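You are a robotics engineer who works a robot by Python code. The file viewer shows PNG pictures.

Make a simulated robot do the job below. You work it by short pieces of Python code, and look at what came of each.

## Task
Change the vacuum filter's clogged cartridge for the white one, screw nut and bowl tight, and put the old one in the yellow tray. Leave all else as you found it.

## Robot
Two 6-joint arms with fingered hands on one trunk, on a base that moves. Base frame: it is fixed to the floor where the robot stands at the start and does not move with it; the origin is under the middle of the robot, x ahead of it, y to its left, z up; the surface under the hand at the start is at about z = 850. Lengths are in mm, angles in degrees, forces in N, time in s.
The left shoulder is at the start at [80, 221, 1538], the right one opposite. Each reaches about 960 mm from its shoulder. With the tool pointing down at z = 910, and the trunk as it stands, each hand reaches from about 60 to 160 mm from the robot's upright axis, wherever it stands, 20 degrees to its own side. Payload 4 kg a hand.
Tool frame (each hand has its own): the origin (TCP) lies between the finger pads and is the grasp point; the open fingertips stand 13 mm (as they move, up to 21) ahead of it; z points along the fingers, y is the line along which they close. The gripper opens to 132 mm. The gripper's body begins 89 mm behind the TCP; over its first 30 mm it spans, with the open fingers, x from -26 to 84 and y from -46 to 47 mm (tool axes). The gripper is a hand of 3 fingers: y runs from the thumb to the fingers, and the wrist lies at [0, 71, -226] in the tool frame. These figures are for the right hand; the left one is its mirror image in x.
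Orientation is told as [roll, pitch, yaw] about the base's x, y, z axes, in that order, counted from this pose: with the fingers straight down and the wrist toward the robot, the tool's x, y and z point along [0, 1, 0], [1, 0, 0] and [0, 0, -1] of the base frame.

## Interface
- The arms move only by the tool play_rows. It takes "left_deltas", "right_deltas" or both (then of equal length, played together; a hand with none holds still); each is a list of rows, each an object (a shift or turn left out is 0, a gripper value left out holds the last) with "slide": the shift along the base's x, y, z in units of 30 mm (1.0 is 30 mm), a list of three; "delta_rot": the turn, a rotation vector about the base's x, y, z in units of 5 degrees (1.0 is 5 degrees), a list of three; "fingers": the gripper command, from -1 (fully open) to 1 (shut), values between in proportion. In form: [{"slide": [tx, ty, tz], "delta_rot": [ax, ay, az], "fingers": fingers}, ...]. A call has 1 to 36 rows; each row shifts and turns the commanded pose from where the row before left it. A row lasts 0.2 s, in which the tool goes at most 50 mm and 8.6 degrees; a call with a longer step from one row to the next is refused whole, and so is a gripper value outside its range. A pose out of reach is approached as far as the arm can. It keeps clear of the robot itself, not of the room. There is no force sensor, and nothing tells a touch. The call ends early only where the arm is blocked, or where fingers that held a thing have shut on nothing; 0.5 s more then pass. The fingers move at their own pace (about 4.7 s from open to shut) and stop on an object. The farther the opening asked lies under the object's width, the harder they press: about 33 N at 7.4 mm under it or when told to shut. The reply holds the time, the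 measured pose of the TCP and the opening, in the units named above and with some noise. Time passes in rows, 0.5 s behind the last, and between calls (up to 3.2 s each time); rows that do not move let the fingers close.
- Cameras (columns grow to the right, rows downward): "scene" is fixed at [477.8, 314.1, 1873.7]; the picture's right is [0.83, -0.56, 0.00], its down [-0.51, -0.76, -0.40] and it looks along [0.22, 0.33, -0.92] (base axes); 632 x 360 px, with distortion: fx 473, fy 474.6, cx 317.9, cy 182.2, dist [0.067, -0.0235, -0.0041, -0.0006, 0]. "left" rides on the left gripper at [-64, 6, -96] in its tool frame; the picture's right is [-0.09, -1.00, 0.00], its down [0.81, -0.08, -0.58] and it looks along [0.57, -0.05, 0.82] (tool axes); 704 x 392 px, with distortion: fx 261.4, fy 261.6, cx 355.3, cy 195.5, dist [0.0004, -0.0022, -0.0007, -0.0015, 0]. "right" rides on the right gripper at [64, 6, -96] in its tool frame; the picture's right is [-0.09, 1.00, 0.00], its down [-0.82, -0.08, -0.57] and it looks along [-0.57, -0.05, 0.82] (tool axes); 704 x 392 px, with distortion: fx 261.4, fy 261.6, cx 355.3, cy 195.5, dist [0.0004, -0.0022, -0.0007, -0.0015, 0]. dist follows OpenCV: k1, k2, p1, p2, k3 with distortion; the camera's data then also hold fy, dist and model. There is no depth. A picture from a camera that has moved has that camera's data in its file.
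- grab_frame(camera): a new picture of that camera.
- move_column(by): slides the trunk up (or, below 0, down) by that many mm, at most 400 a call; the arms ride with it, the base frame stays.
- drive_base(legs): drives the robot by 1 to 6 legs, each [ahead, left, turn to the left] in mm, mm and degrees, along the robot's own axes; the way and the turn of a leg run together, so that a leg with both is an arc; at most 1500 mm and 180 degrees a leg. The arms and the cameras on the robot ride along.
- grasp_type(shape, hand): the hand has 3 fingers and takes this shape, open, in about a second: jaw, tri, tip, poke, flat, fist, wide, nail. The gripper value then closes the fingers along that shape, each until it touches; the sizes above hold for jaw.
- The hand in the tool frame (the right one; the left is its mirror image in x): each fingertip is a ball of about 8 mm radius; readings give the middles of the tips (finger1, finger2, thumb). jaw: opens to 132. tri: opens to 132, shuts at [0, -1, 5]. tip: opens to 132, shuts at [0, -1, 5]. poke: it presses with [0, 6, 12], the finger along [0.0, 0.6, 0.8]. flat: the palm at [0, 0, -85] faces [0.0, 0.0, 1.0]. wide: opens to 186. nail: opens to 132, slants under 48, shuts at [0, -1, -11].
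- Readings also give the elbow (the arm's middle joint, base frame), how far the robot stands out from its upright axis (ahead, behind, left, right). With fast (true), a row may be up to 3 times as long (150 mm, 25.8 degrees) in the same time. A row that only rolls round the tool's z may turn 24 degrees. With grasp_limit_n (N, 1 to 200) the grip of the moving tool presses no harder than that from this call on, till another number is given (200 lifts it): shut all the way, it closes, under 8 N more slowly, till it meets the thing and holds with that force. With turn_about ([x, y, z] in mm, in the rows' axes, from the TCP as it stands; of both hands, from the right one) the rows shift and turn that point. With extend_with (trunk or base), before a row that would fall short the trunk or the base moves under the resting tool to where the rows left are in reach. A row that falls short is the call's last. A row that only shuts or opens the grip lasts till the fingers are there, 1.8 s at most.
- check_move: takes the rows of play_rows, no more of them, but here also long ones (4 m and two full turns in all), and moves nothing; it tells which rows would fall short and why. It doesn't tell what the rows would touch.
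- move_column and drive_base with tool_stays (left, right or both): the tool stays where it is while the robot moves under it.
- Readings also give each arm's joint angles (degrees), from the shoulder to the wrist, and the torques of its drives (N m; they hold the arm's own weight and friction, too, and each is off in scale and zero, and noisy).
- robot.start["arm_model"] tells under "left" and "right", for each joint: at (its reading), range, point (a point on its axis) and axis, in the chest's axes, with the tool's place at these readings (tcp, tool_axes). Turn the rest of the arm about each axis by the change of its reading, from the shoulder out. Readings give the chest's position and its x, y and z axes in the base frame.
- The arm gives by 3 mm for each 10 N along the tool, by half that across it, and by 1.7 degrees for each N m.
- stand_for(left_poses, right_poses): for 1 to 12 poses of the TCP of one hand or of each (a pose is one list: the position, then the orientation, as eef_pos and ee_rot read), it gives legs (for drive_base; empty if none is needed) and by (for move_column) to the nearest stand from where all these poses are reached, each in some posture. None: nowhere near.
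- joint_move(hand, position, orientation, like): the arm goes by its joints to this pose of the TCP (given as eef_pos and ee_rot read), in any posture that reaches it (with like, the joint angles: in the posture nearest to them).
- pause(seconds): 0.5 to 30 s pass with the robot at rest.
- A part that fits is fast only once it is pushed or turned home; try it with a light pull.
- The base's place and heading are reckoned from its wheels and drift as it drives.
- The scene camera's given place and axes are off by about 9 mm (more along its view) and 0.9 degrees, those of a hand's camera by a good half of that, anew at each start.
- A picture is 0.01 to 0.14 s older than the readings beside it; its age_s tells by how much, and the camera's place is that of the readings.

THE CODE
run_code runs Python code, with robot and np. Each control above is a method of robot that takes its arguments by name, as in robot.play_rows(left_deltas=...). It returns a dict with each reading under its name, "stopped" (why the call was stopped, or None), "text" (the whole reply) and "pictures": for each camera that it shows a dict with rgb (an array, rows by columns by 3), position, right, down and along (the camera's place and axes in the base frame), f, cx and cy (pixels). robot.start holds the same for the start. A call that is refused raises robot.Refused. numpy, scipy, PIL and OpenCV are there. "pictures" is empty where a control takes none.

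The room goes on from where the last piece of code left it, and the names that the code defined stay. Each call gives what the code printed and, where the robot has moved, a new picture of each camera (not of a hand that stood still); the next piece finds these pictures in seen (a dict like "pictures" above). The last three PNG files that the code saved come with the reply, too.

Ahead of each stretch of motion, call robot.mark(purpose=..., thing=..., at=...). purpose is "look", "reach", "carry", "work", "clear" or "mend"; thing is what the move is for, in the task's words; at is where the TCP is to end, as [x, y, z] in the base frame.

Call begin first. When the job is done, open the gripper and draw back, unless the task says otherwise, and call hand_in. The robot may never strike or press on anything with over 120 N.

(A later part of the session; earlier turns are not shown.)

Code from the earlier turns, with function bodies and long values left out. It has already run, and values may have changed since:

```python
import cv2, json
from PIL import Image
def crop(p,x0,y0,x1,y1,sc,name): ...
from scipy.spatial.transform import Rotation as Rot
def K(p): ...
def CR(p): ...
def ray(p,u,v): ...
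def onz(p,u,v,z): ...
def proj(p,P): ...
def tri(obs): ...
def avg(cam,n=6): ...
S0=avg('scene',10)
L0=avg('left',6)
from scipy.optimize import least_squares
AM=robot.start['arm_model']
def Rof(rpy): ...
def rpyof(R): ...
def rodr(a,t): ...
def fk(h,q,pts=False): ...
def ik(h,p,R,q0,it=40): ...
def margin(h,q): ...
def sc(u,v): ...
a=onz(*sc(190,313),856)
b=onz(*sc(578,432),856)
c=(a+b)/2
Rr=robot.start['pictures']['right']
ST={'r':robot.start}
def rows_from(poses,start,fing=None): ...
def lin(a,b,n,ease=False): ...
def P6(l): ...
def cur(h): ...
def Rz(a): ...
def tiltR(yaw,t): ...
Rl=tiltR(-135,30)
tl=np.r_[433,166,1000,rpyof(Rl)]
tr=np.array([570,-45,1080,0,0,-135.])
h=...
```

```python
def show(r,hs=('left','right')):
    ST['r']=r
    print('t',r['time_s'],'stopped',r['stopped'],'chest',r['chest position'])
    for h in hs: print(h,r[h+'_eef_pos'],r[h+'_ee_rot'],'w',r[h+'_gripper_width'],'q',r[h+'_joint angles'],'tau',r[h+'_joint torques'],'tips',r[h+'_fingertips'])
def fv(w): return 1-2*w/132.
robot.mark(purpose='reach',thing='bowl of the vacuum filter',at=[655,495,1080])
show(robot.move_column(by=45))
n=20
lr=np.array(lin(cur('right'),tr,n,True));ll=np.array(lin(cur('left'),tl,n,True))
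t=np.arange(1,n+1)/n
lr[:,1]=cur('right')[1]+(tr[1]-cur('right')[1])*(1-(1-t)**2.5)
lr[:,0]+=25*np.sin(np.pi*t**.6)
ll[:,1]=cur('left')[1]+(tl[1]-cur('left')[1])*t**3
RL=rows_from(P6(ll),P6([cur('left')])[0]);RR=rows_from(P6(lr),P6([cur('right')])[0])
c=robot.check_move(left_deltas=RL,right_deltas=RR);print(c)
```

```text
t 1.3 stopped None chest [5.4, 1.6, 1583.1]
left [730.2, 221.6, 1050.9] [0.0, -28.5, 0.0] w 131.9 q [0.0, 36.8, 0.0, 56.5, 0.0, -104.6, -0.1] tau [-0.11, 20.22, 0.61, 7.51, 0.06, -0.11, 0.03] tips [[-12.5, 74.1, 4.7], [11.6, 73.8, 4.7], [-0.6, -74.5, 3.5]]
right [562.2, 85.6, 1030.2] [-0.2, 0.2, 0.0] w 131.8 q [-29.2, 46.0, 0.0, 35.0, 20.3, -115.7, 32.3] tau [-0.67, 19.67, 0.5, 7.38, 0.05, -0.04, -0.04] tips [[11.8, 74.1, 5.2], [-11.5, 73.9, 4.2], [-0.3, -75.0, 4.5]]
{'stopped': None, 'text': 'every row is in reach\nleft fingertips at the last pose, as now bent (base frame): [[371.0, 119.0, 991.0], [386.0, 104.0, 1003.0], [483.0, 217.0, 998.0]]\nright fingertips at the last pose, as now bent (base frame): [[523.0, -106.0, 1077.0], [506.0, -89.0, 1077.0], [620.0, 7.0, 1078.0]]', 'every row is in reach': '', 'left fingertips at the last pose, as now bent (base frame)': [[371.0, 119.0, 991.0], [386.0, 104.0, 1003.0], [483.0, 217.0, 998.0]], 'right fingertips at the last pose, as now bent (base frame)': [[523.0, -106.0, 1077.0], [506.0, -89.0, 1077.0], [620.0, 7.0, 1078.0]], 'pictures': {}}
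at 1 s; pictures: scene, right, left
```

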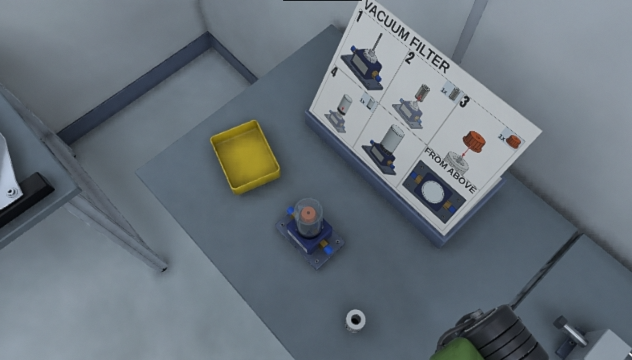

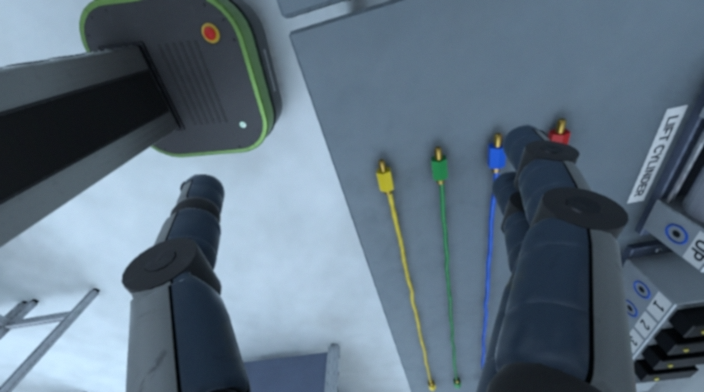

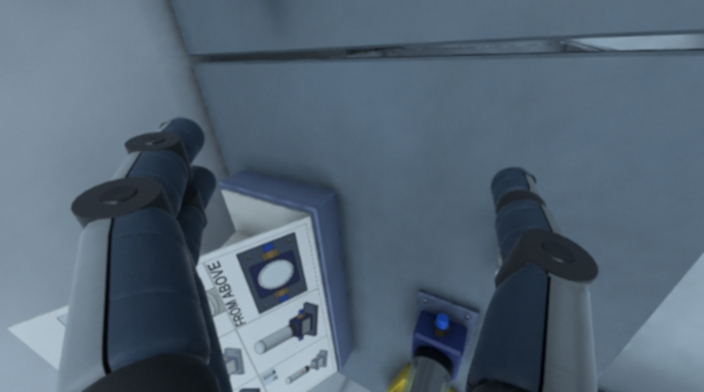

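```python
L1=avg('left',4)
for r_ in RR: r_['fingers']=fv(90)
show(robot.play_rows(left_deltas=RL,right_deltas=RR))
r=robot.drive_base(legs=[[85,540,0]]);show(r);print(r['text'])
```

```text
t 6.6 stopped None chest [2.2, 1.2, 1581.7]
left [430.8, 166.5, 1001.0] [29.7, -0.2, -135.2] w 131.9 q [-6.5, -24.7, 0.0, 116.4, -20.9, -47.3, -109.5] tau [-0.06, 1.12, 0.63, 8.12, -0.06, 0.61, 0.08] tips [[-12.5, 74.1, 4.7], [11.6, 73.8, 4.7], [-0.6, -74.5, 3.5]]
right [566.1, -45.1, 1081.3] [0.1, -0.2, -134.9] w 88.9 q [-16.2, 12.7, 0.0, 97.7, 18.6, -74.9, 152.0] tau [-0.38, 11.75, 0.01, 8.79, -0.1, 0.82, -0.04] tips [[12.4, 53.1, 4.7], [-11.5, 52.9, 4.3], [0.6, -53.6, 4.1]]
t 10.2 stopped None chest [82.1, 543.0, 1582.0]
left [506.7, 715.0, 1001.7] [29.8, -0.2, -134.4] w 131.9 q [-6.3, -24.8, 0.0, 116.4, -20.7, -47.2, -109.8] tau [0.42, 1.85, 0.59, 7.92, -0.06, 0.66, 0.07] tips [[-12.5, 74.1, 4.7], [11.6, 73.8, 4.7], [-0.6, -74.5, 3.5]]
right [648.2, 506.4, 1081.7] [0.0, -0.2, -134.2] w 88.9 q [-16.2, 12.7, 0.0, 97.7, 18.5, -75.0, 152.0] tau [-1.28, 12.5, 0.14, 7.77, -0.02, 0.98, -0.07] tips [[12.4, 53.1, 4.7], [-11.5, 52.9, 4.3], [0.6, -53.6, 4.1]]
time_s: 10.2
left_eef_pos: [506.7, 715.0, 1001.7]
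left_ee_rot: [29.8, -0.2, -134.4]
left_gripper_width: 131.9
left_shape: jaw
left_fingertips: [[-12.5, 74.1, 4.7], [11.6, 73.8, 4.7], [-0.6, -74.5, 3.5]]
left_joint angles: [-6.3, -24.8, 0.0, 116.4, -20.7, -47.2, -109.8]
left_joint torques: [0.42, 1.85, 0.59, 7.92, -0.06, 0.66, 0.07]
left_elbow: [36.9, 778.8, 1227.8]
right_eef_pos: [648.2, 506.4, 1081.7]
right_ee_rot: [0.0, -0.2, -134.2]
right_gripper_width: 88.9
right_shape: jaw
right_fingertips: [[12.4, 53.1, 4.7], [-11.5, 52.9, 4.3], [0.6, -53.6, 4.1]]
right_joint angles: [-16.2, 12.7, 0.0, 97.7, 18.5, -75.0, 152.0]
right_joint torques: [-1.28, 12.5, 0.14, 7.77, -0.02, 0.98, -0.07]
right_elbow: [275.2, 360.5, 1223.3]
trunk travel left (down, up): [-835.0, 5.0]
robot x, y, heading: [78.9, 543.8, 0.6]
stands out: [632.0, 290.0, 298.0, 311.0]
chest position: [82.1, 543.0, 1582.0]
chest axes: [[0.9999, 0.0136, -0.0014], [-0.0136, 0.9999, 0.0011], [0.0014, -0.001, 1.0]]
at 10 s; pictures: scene, right, left
```

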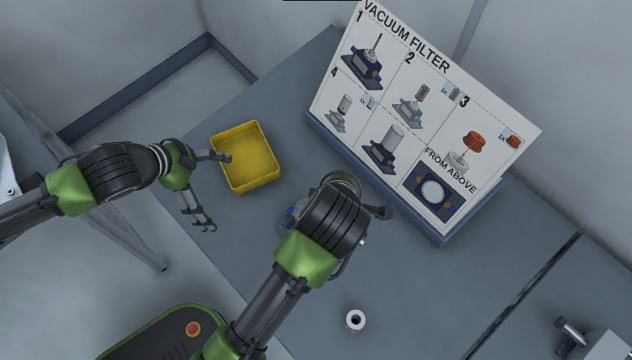

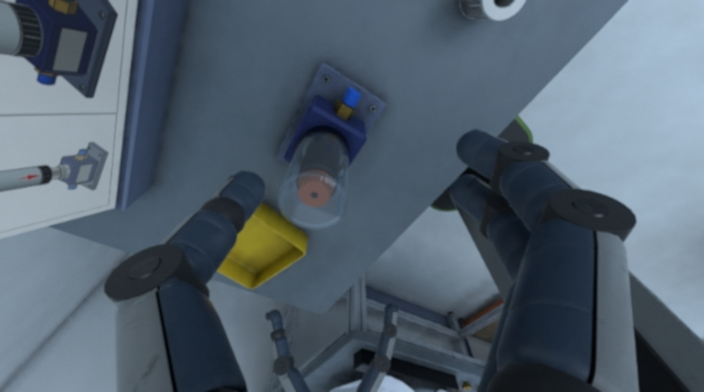

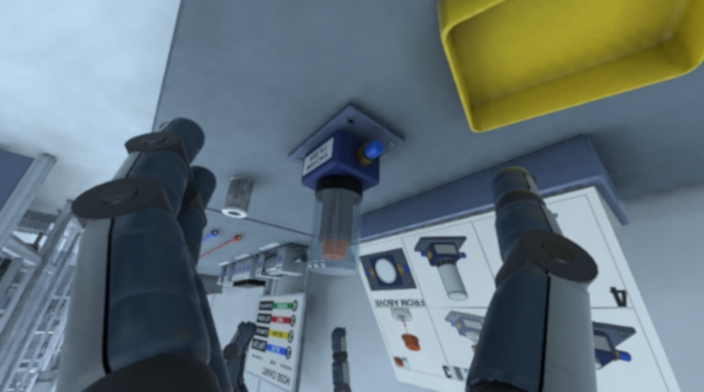

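```python
L2=avg('left',8);R2=avg('right',8);st2=ST['r']
crop(L2,270,90,420,290,6,'a.png')
crop(R2,260,50,400,240,6,'b.png')
Image.fromarray(L2['rgb'][::-1,::-1]).resize((1408,784),Image.BICUBIC).save('c.png')
print(L2['position'],R2['position'])
```

```text
[ 429.4  783.2 1053.5] [ 690.2  458.6 1178.5]
at 10 s; pictures: a.png, b.png, c.png
```

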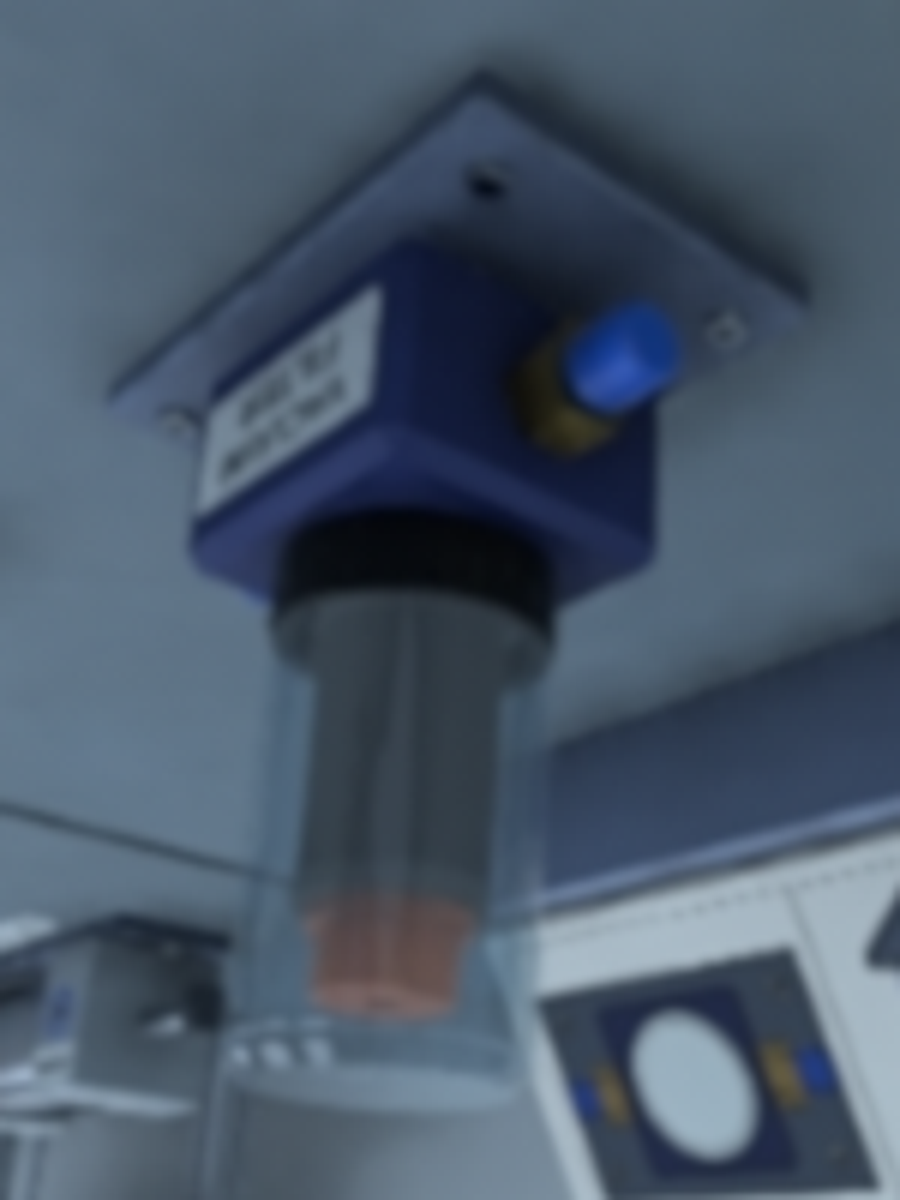

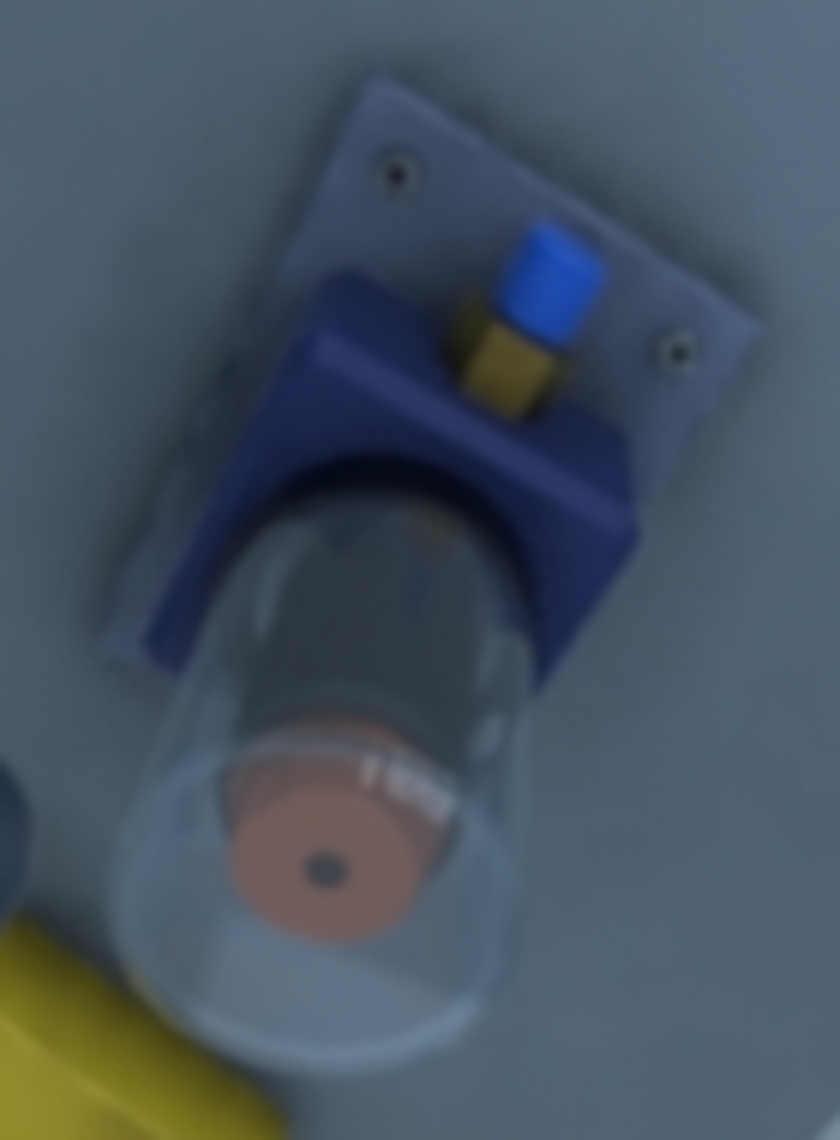

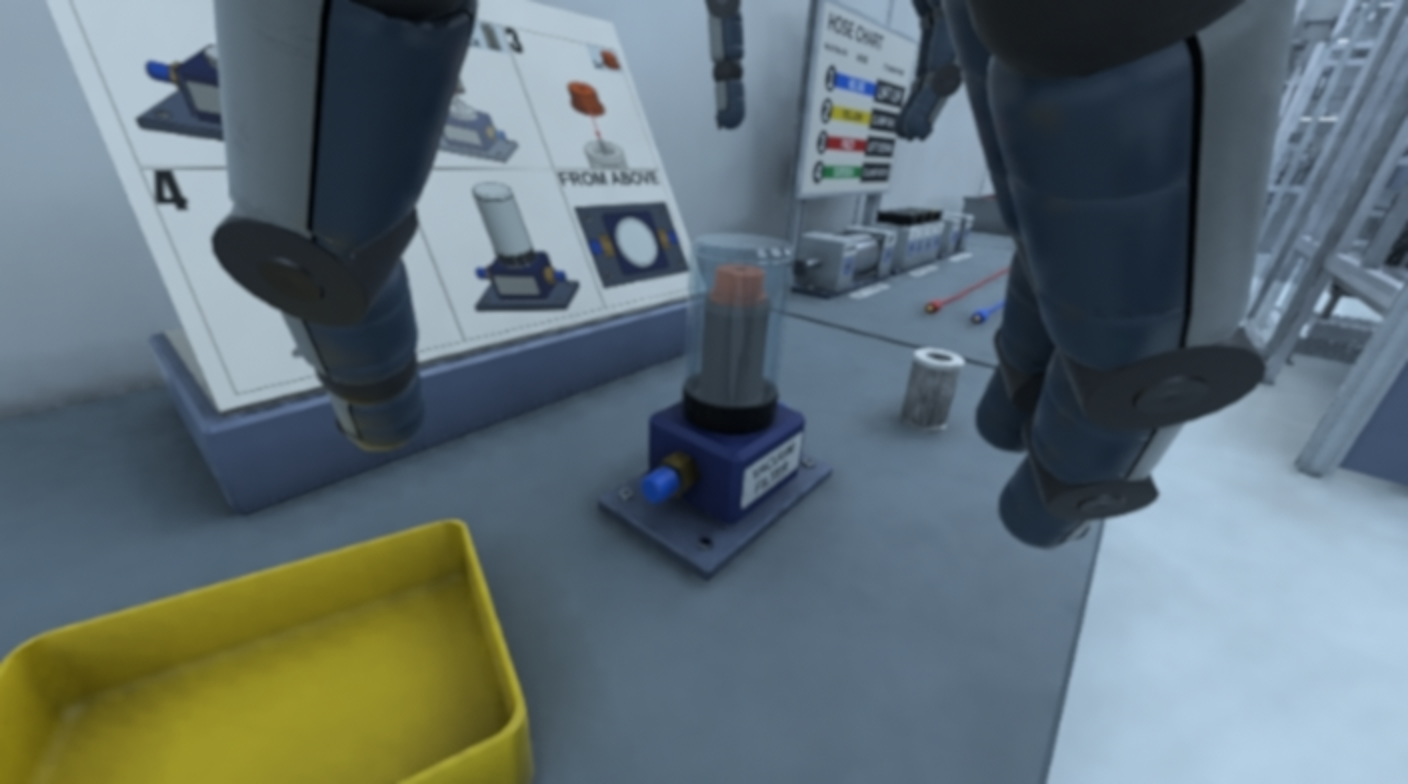

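```python
l2=lambda u,v:(L2,270+u/6-.5,90+v/6-.5)
r2=lambda u,v:(R2,260+u/6-.5,50+v/6-.5)
print('nut top',tri([l2(383,1000),r2(325,866)]))
print('screw B',tri([l2(176,423),r2(679,353)]))
print('corner B',tri([l2(106,405),r2(765,325)]))
print('corner D',tri([l2(808,314),r2(100,650)]))
print('bowl top',tri([l2(375,1082),r2(312,905)]))
def tipsW(r,h): return np.array(r[h+'_eef_pos'])+np.array(r[h+'_fingertips'])@Rof(r[h+'_ee_rot']).T
def over(p,box,scl,name,pts=(),circs=(),balls=(),flip=False,gam=1):
    x0,y0,x1,y1=box
    im=cv2.resize(np.ascontiguousarray(p['rgb'][y0:y1,x0:x1]).astype(np.uint8),None,fx=scl,fy=scl,interpolation=cv2.INTER_CUBIC)
    if gam!=1: im=(255*(im/255.)**gam).astype(np.uint8)
    T=lambda P:((proj(p,P)+.5-[x0,y0])*scl-.5)
    for P in pts: cv2.drawMarker(im,tuple(int(round(a)) for a in T(P)[0]),(255,0,0),cv2.MARKER_CROSS,12,1)
    a=np.linspace(0,2*np.pi,48,endpoint=False)
    for c,r in circs:
        for q in T(np.array(c)+r*np.c_[np.cos(a),np.sin(a),0*a]): cv2.circle(im,tuple(int(round(b)) for b in q),1,(0,255,0),-1)
    for c,r in balls:
        d=np.array(c)-p['position'];d/=np.linalg.norm(d);e1=np.cross(d,[1,0,0]);e1/=np.linalg.norm(e1);e2=np.cross(d,e1)
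        for q in T(np.array(c)+r*(np.outer(np.cos(a),e1)+np.outer(np.sin(a),e2))): cv2.circle(im,tuple(int(round(b)) for b in q),1,(255,255,0),-1)
    if flip: im=im[::-1,::-1]
    if name: Image.fromarray(im).save(name)
    return im
over(R2,(200,100,540,392),4,'a.png',balls=[(c,8) for c in np.r_[tipsW(st2,'right'),tipsW(st2,'left')]])
over(L2,(140,100,560,392),3,'b.png',balls=[(c,8) for c in np.r_[tipsW(st2,'right'),tipsW(st2,'left')]]);
```

```text
nut top (array([633.22, 579.02, 992.54]), [0.51, 0.51])
screw B (array([610.6 , 517.26, 856.53]), [0.14, 0.14])
corner B (array([600.13, 502.78, 851.6 ]), [0.21, 0.21])
corner D (array([664.99, 653.71, 852.84]), [0.51, 0.51])
bowl top (array([ 635.26,  576.44, 1006.6 ]), [0.31, 0.31])
at 10 s; pictures: a.png, b.png
```

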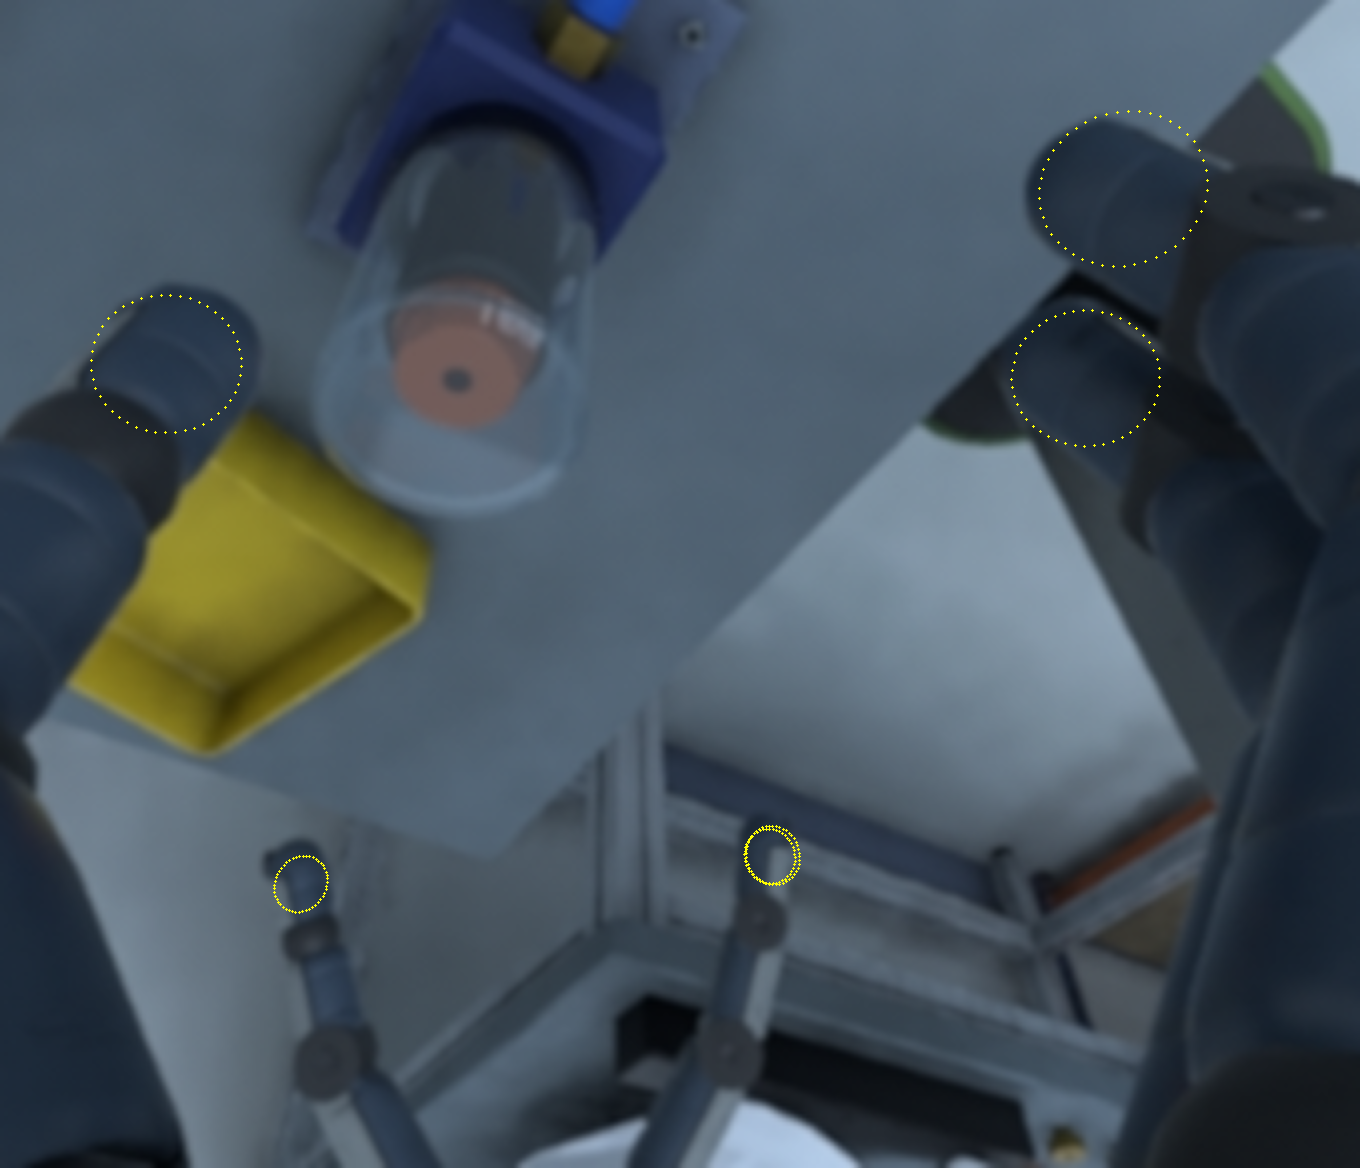

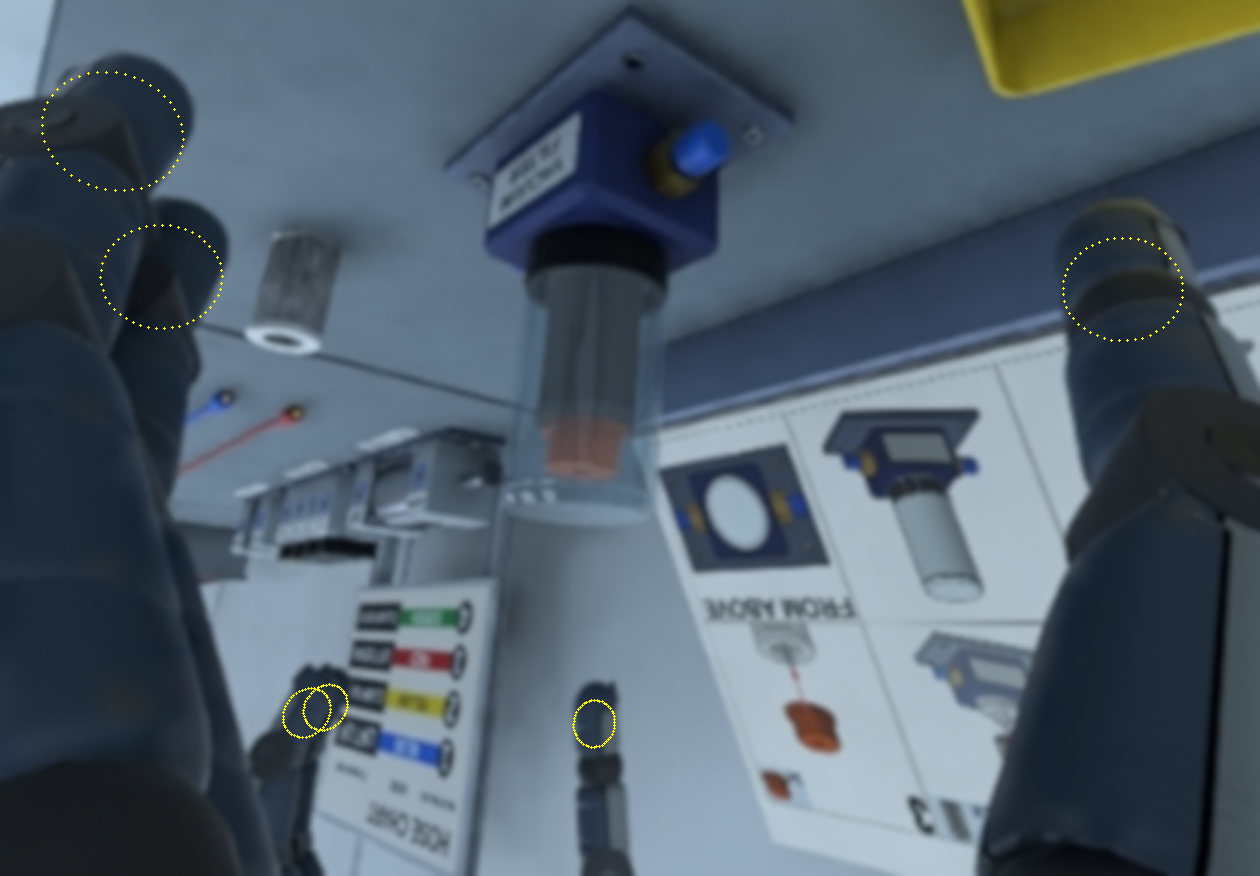

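```python
def unwrap(h):
    v=cur(h); ref=YAW[h]; v[5]=ref+((v[5]-ref+180)%360-180); return v
YAW={'left':-134.4,'right':-134.2}
def plan(h,wps,fing=None):
    # wps: list of (pose6, nrows, ease)
    a=unwrap(h);s=a.copy();L=[]
    for w in wps:
        L+=lin(a,w[0],w[1],w[2] if len(w)>2 else False);a=np.array(w[0],float)
    return rows_from(P6(L),P6([s])[0],fing),a
def go(h,wps,fing=None,**kw):
    rows,a=plan(h,wps,fing)
    c=robot.check_move(**{h+'_deltas':rows})
    if 'every row is in reach' not in c['text']: print(c['text']); return None
    r=robot.play_rows(**{h+'_deltas':rows},**kw);YAW[h]=a[5];show(r,(h,));return r
robot.mark(purpose='reach',thing='bowl',at=[633.5,578.5,978])
go('right',[([633.5,578.5,1035,0,0,-137],5,True)])
L3=avg('left',6);R3=avg('right',6);st3=ST['r']
C=np.array([633.5,578.5])
over(R3,(260,20,440,220),6,'a.png',circs=[([*C,992.5],15),([*C,1006],28)])
print(L3['position'],R3['position'])
```

```text
t 12.1 stopped None chest [83.5, 546.5, 1582.5]
right [633.8, 580.0, 1035.4] [0.0, -0.4, -136.9] w 88.9 q [-25.6, 13.5, 0.0, 88.6, 11.8, -64.0, 161.7] tau [-0.04, 13.09, 0.09, 8.87, -0.02, 0.89, -0.08] tips [[12.4, 53.1, 4.7], [-11.5, 52.9, 4.3], [0.6, -53.6, 4.1]]
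[ 429.9  784.8 1053. ] [ 674.7  530.2 1130.5]
at 12 s; pictures: scene, right, a.png
```

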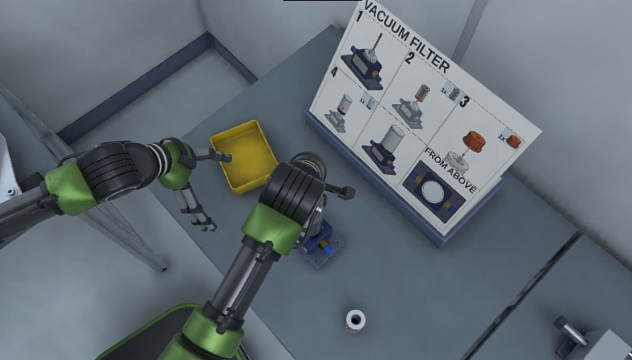

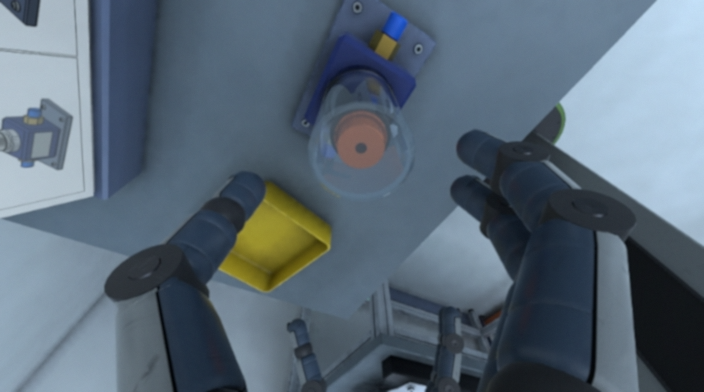

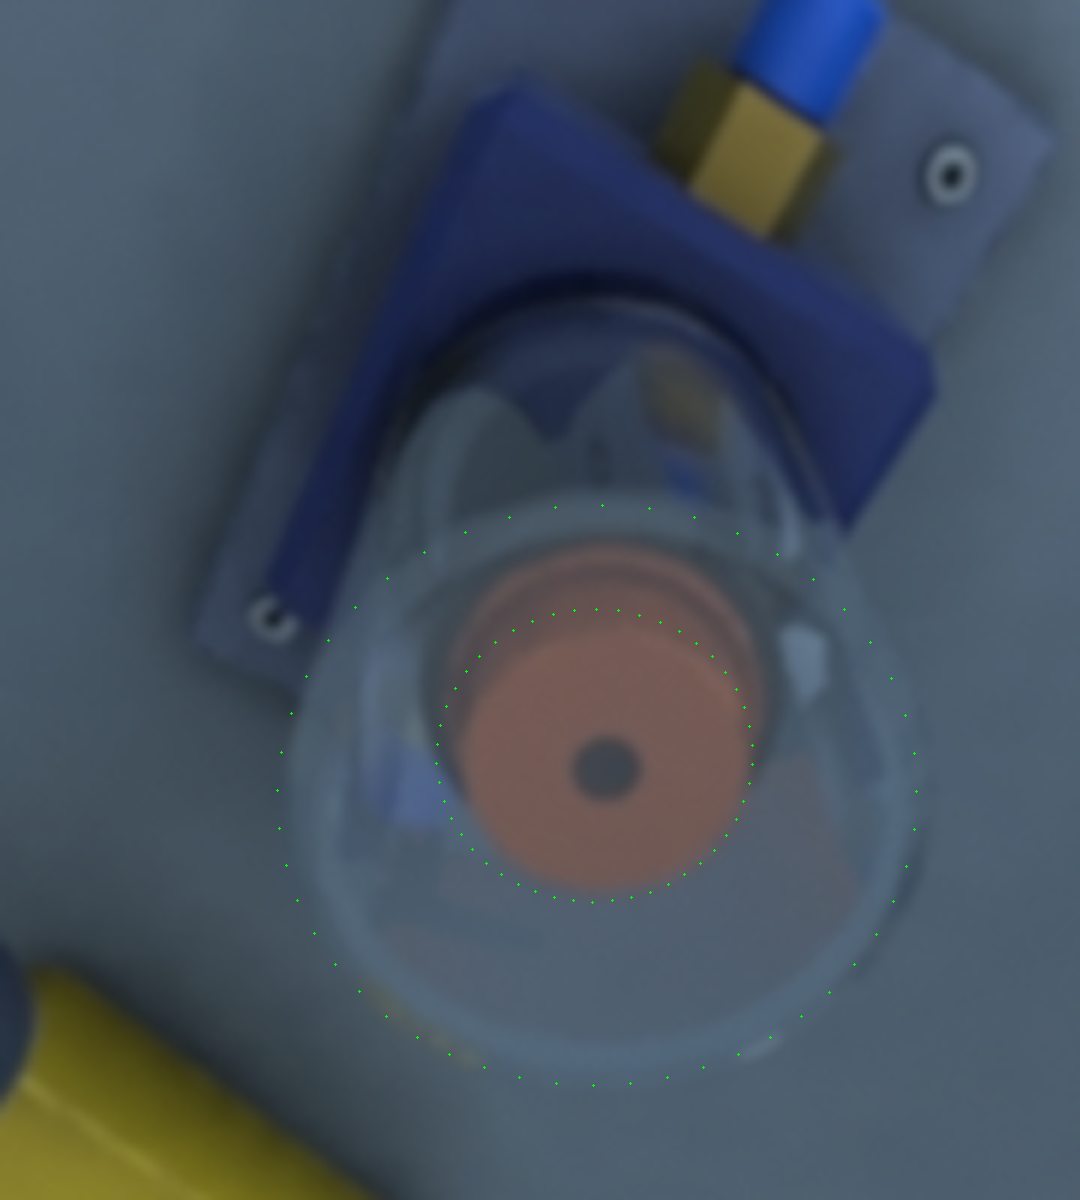

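```python
r3=lambda u,v:(R3,260+u/6-.5,20+v/6-.5)
print(tri([l2(383,1000),r2(325,870),r3(606,768)]), onz(*r3(606,768),992.5))
print(tri([l2(176,423),r2(679,353),r3(951,175)]))
print(tri([l2(725,331),r3(273,619)]))
for i in range(3):
    g=robot.grab_frame(camera='right');print(g.keys(),g['pictures']['right']['position'])
for z in(985,980,976,972):
    rows,a=plan('right',[([633,579,z,0,0,-137],2),([633,579,z,0,0,193],22)])
    print(z,robot.check_move(right_deltas=rows)['text'][:400])
```

```text
(array([632.82, 578.88, 992.7 ]), [0.25, 1.0, 0.85]) [632.41 578.15 992.5 ]
(array([610.46, 516.75, 856.58]), [0.34, 0.65, 0.94])
(array([655.54, 639.15, 856.27]), [0.12, 0.12])
dict_keys(['stopped', 'text', 'taken', 'pictures']) [ 674.7  530.2 1130.5]
dict_keys(['stopped', 'text', 'taken', 'pictures']) [ 674.7  530.2 1130.5]
dict_keys(['stopped', 'text', 'taken', 'pictures']) [ 674.7  530.2 1130.5]
985 every row is in reach
right fingertips at the last pose, as now bent (base frame): [[584.0, 555.0, 979.0], [579.0, 578.0, 979.0], [686.0, 591.0, 981.0]]
980 every row is in reach
right fingertips at the last pose, as now bent (base frame): [[584.0, 555.0, 974.0], [579.0, 578.0, 974.0], [686.0, 591.0, 976.0]]
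976 every row is in reach
right fingertips at the last pose, as now bent (base frame): [[584.0, 555.0, 970.0], [579.0, 578.0, 970.0], [686.0, 591.0, 972.0]]
972 every row is in reach
right fingertips at the last pose, as now bent (base frame): [[584.0, 555.0, 966.0], [579.0, 578.0, 966.0], [686.0, 591.0, 968.0]]
at 12 s; pictures: scene
```

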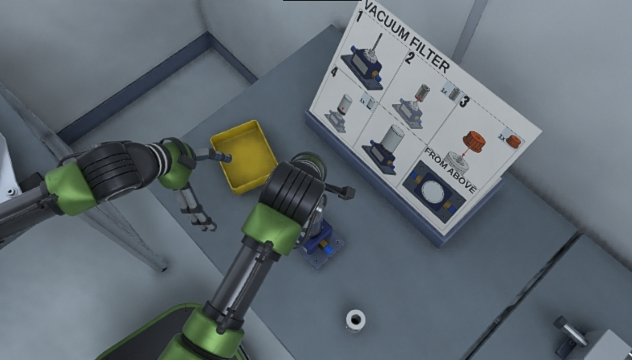

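```python
def model_q(h,poses):
    r=ST['r'];Cx=np.array(r['chest axes']);c0=np.array(r['chest position']);q=np.array(r[h+'_joint angles'])
    x,Rm=fk(h,q);off=x-Cx@(np.array(r[h+'_eef_pos'])-c0);out=[]
    for v in poses:
        q,ok=ik(h,Cx@(np.array(v[:3])-c0)+off,Cx@Rof(v[3:]),q,80);out.append((ok,q.round(1),round(margin(h,q),1)))
    return out
for z in(986,982,978,974,970):
    o=model_q('right',lin([633,579,z,0,0,-137],[633,579,z,0,0,28],11));print(z,o[-3],o[-1])
C=np.array([632.7,578.4])
def tcp_for(c,yaw,off): return np.array(c[:2])-(Rof([0,0,yaw])@np.array([off[0],off[1],0]))[:2]
OB=(0.2,0.7)
go('right',[([*tcp_for(C,-137,OB),978,0,0,-137],5,True)],fing=fv(76))
R4=avg('right',4);st4=ST['r']
over(R4,(260,80,460,320),5,'a.png',circs=[([*C,992.5],13.5),([*C,1006],28)],pts=[[*C,992.5]]);
```

```text
986 (True, array([ -24.2,   39.5,    0. ,   38.9,   18.7, -114.2,   29.2]), np.float64(0.8)) (True, array([ -27.6,   42.6,    0. ,   33.3,    0.3, -116. ,    0.4]), np.float64(-1.0))
982 (True, array([ -24.2,   39.9,    0. ,   37.4,   18.5, -113.2,   28.8]), np.float64(1.8)) (True, array([ -27.6,   43.2,    0. ,   31.4,    0.3, -114.7,    0.4]), np.float64(0.3))
978 (True, array([ -24.2,   40.4,    0. ,   35.8,   18.4, -112.1,   28.4]), np.float64(2.9)) (True, array([ -27.6,   43.9,    0. ,   29.3,    0.3, -113.3,    0.4]), np.float64(1.7))
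974 (True, array([ -24.2,   41. ,    0. ,   34.1,   18.2, -111. ,   28. ]), np.float64(4.0)) (True, array([ -27.6,   44.8,    0. ,   26.9,    0.3, -111.8,    0.4]), np.float64(3.2))
970 (True, array([ -24.2,   41.6,    0. ,   32.2,   18.1, -109.8,   27.6]), np.float64(5.2)) (True, array([ -27.6,   46. ,    0. ,   23.9,    0.3, -110. ,    0.4]), np.float64(5.0))
t 13.6 stopped None chest [83.5, 546.5, 1582.5]
right [633.7, 577.9, 977.6] [0.3, 0.2, -136.9] w 75.4 q [-25.4, 12.7, 0.0, 80.1, 13.0, -54.4, 159.1] tau [-0.54, 11.64, -0.04, 7.99, -0.2, 1.01, -0.07] tips [[12.0, 45.7, 4.7], [-11.6, 45.8, 4.5], [0.0, -47.4, 4.1]]
at 14 s; pictures: scene, right, a.png
```

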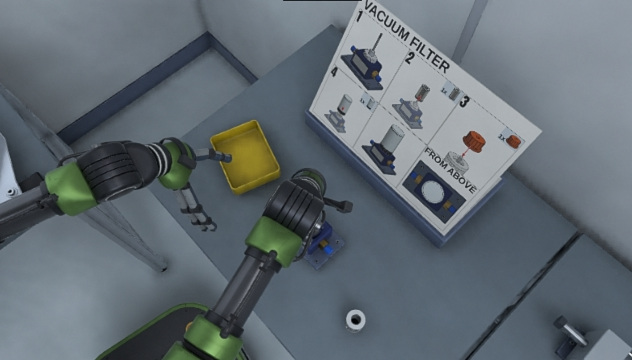

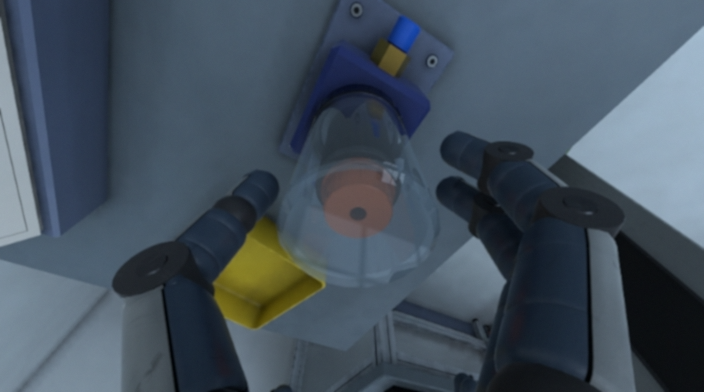

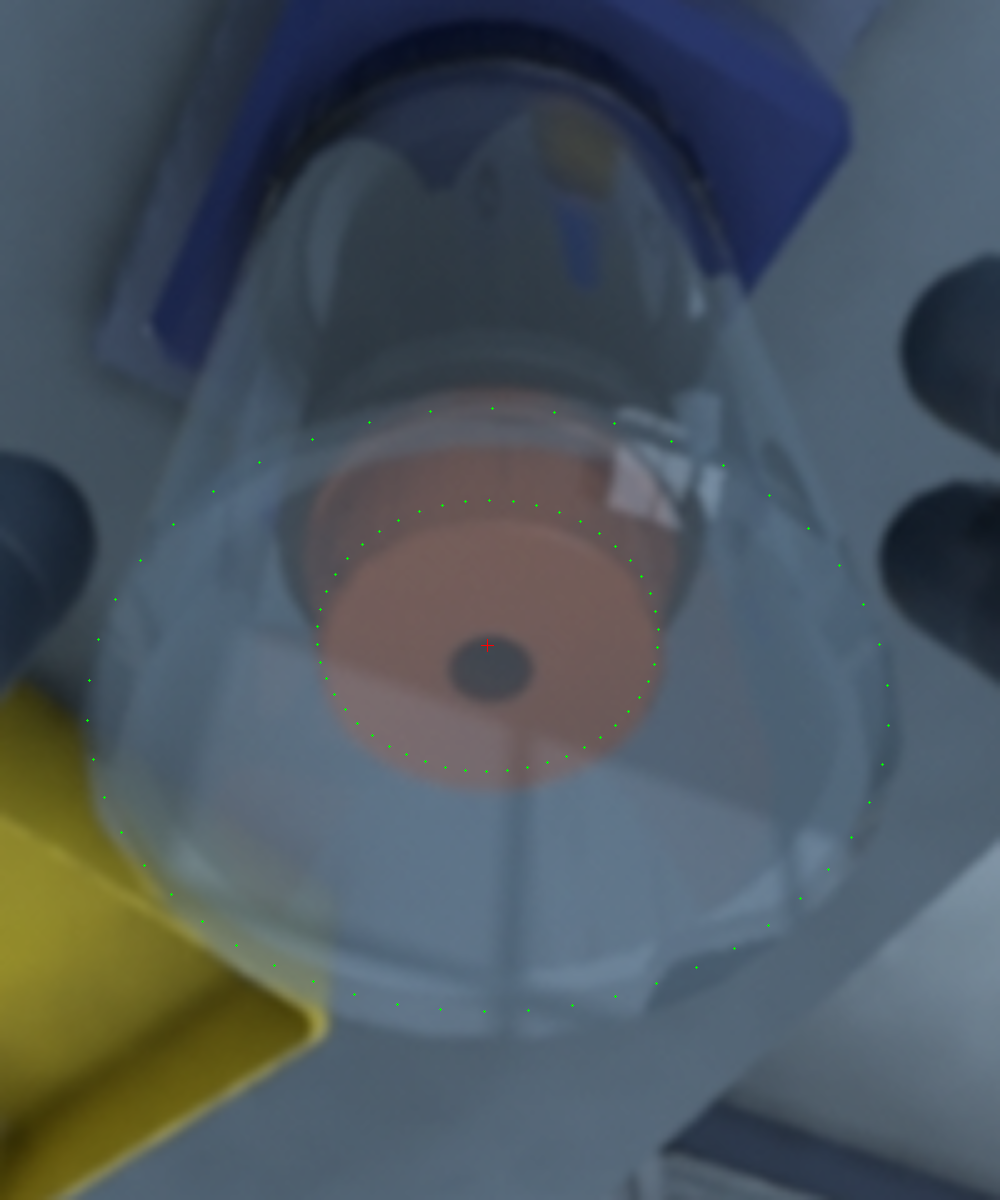

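```python
r4=lambda u,v:(R4,260+u/5-.5,80+v/5-.5)
print(tri([r2(325,870),r3(606,768),r4(490,668)]),tri([l2(383,1000),r2(325,870),r3(606,768),r4(490,668)]))
L4=avg('left',6)
def grip(h,w,lim=None,n=1):
    kw={} if lim is None else {'grasp_limit_n':lim}
    r=robot.play_rows(**{h+'_deltas':[{'fingers':float(np.clip(fv(w),-1,1))}]*n},**kw);show(r,(h,));return r
grip('right',0,30)
R5=avg('right',4);L5=avg('left',6);st5=ST['r']
over(L5,(270,120,420,330),5,'a.png',circs=[([*C,992.5],13.5),([*C,1006],28),([*C,900],30),([*C,915],30)],flip=True,gam=.7,balls=[(c,8) for c in tipsW(st5,'right')]);
```

```text
(array([634.9 , 575.54, 999.66]), [0.43, 0.29, 0.15]) (array([632.47, 579.08, 992.94]), [0.39, 1.04, 1.02, 1.03])
t 15.3 stopped None chest [82.6, 546.3, 1582.1]
right [633.1, 578.2, 976.6] [0.3, 0.0, -136.9] w 49.1 q [-25.5, 12.8, 0.0, 80.0, 12.9, -54.5, 159.2] tau [-0.89, 11.63, -0.23, 9.0, -0.31, 0.69, -0.03] tips [[12.8, 32.5, 6.0], [-11.6, 31.5, 4.8], [-0.4, -33.1, 2.1]]
at 15 s; pictures: scene, right, a.png
```

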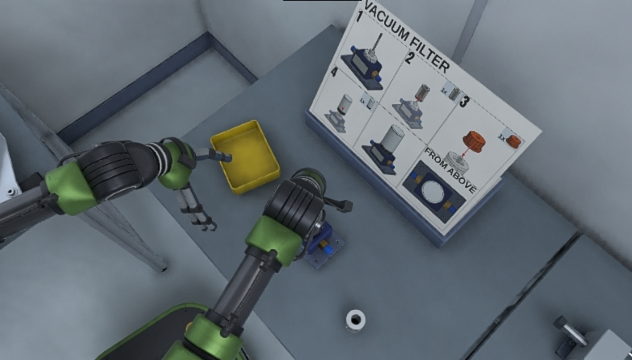

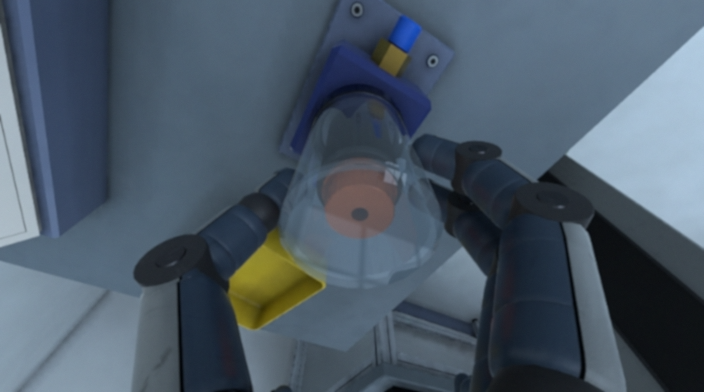

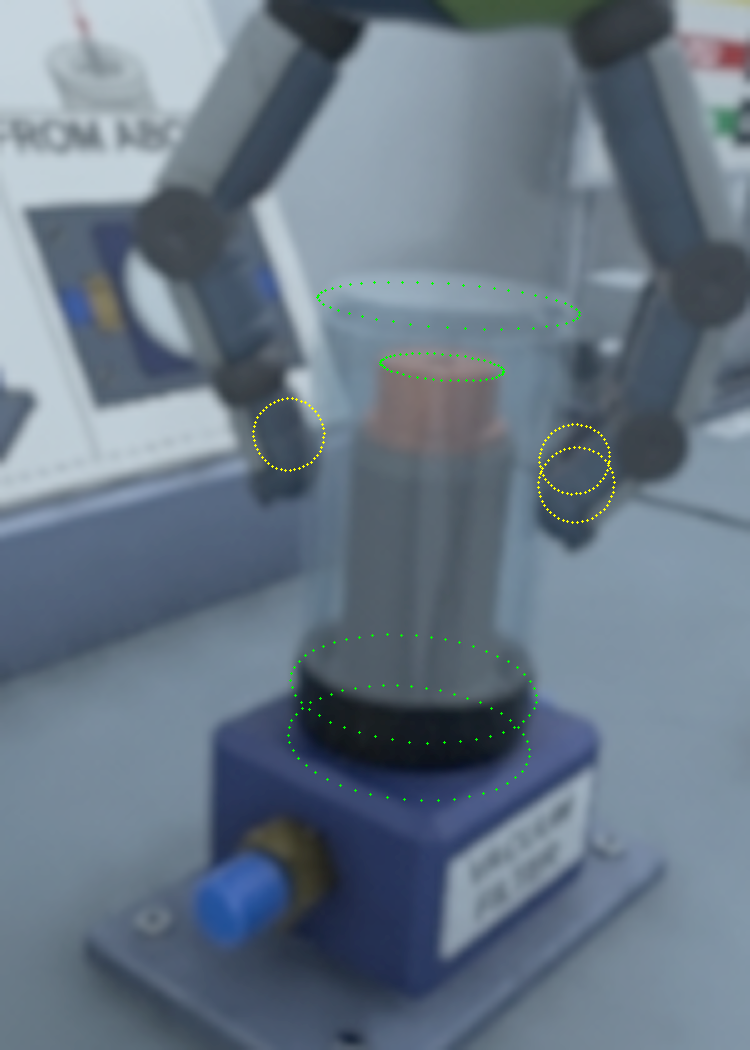

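```python
LOG=[]
def snap(tag,n=4):
    d=dict(tag=tag,st=ST['r'],L=avg('left',n),R=avg('right',n));LOG.append(d);return d
robot.mark(purpose='work',thing='bowl (unscrew)',at=[633,578,980])
def roll(h,degs,dz=0,dxy=(0,0),fing=None,**kw):
    n=len(degs);T=sum(degs)
    rows=[{'delta_rot':[0,0,d/5],'slide':[dxy[0]*d/T/30,dxy[1]*d/T/30,dz*d/T/30]} for d in degs]
    if fing is not None:
        for r_ in rows:r_['fingers']=fing
    r=robot.play_rows(**{h+'_deltas':rows},**kw);YAW[h]+=T;show(r,(h,));return r
roll('right',[2,3,4,5,6,8,8,8,8,8],dz=0.4)
d=snap('b1')
over(d['L'],(270,120,420,330),5,'a.png',circs=[([*C,992.5],13.5),([*C,1006],28),([*C,900],30),([*C,915],30)],flip=True,gam=.7,balls=[(c,8) for c in tipsW(d['st'],'right')]);
```

```text
t 17.8 stopped None chest [83.7, 544.8, 1581.9]
right [632.9, 577.4, 977.1] [0.1, 0.1, -77.4] w 48.7 q [-20.0, 22.0, 0.0, 66.9, 39.9, -83.9, 95.3] tau [-0.4, 17.48, 0.31, 9.26, 0.63, 0.99, -0.33] tips [[12.8, 32.5, 6.0], [-11.6, 31.5, 4.8], [-0.4, -33.1, 2.1]]
at 18 s; pictures: scene, right, a.png
```

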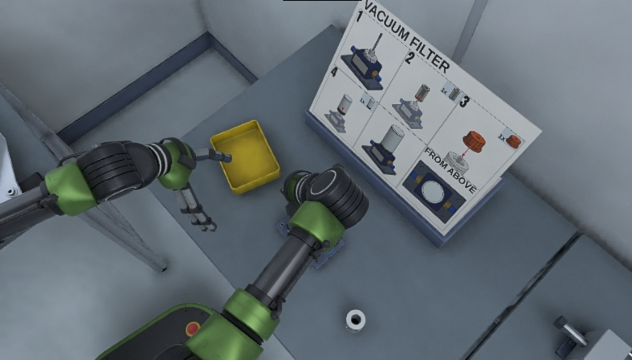

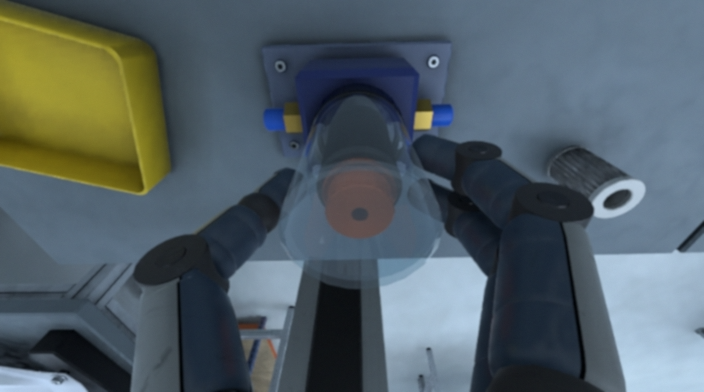

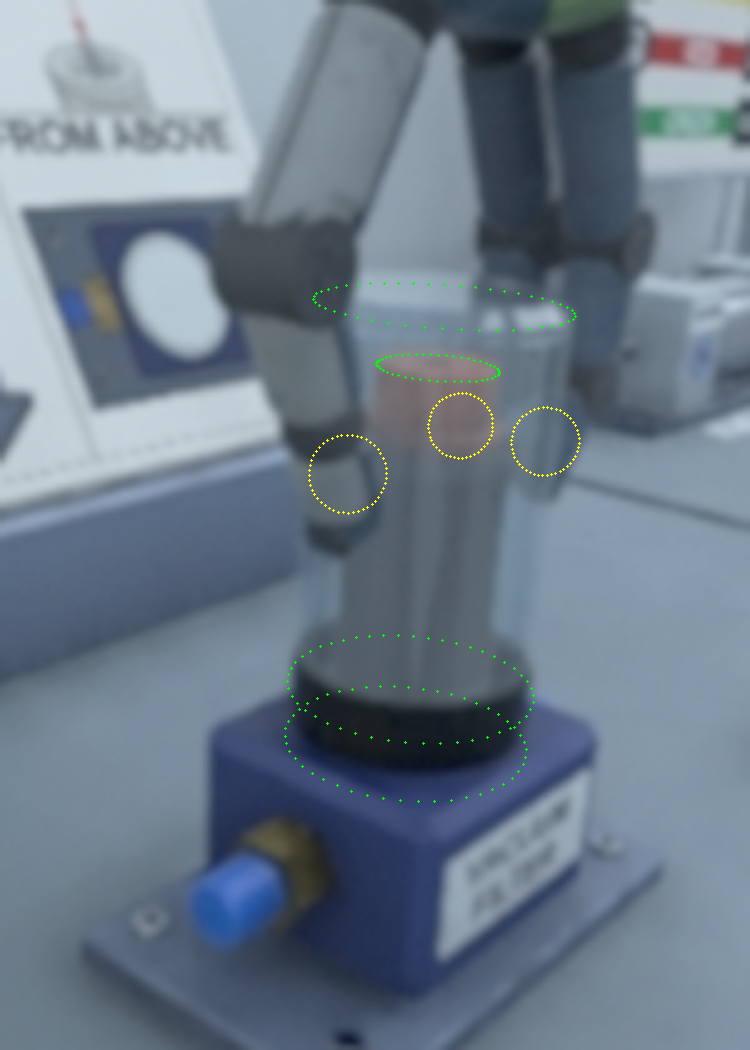

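```python
def gray(p): return cv2.cvtColor(p['rgb'].astype(np.uint8),cv2.COLOR_RGB2GRAY).astype(np.float32)
def shift(pa,pb,box,init=(0,0),yonly=False):
    from scipy.ndimage import map_coordinates
    x0,y0,x1,y1=box;A=pa['rgb'].astype(float)[y0:y1,x0:x1];B=pb['rgb'].astype(float)
    yy,xx=np.mgrid[y0:y1,x0:x1]
    def res(s):
        sx=init[0] if yonly else s[0]
        b=np.stack([map_coordinates(B[...,c],[yy+s[1],xx+sx],order=1) for c in range(3)],-1)
        return ((b-b.mean())/b.std()-(A-A.mean())/A.std()).ravel()
    best=min(((np.sum(res([init[0]+a,init[1]+b])**2),init[0]+a+.01,init[1]+b+.01) for a in([0] if yonly else range(-4,5)) for b in range(-4,10 if yonly else 5)))
    return least_squares(res,best[1:],diff_step=None,x_scale=1).x
def bowlrise(L):
    s=shift(L4,L,(290,100,405,168));t=shift(L4,L,(328,182,348,196),s,True);b=shift(L4,L,(328,168,348,181),s,True)
    return s,(t[1]-s[1])*1.45,(b[1]-s[1])*1.5
print(bowlrise(d['L']), proj(L4,[[611,599,910],[611,599,920],[611,599,930]]))
try:
    roll('right',[6,10,12,12,12,12,10,8,8],dz=0.7)
except robot.Refused as e:
    print(e); roll('right',[6,10,12,12,12,12,10,8,8])
d=snap('b2');print(bowlrise(d['L']))
```

```text
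(array([0.06, 0.19]), np.float64(0.04892850243397476), np.float64(0.08525864640416417)) [[337.77 176.94]
 [337.06 184.81]
 [336.33 192.91]]
t 20.1 stopped None chest [84.2, 544.6, 1582.1]
right [633.4, 577.7, 977.8] [0.2, 0.4, 12.9] w 49.0 q [-25.6, 42.3, 0.0, 32.6, 9.7, -114.0, 14.3] tau [-3.97, 22.14, -0.36, 9.01, 1.31, 0.57, -0.76] tips [[12.8, 32.5, 6.0], [-11.6, 31.5, 4.8], [-0.4, -33.1, 2.1]]
(array([ 0.32, -0.2 ]), np.float64(1.0829800761815842), np.float64(0.826290608534501))
at 20 s; pictures: scene, right
```

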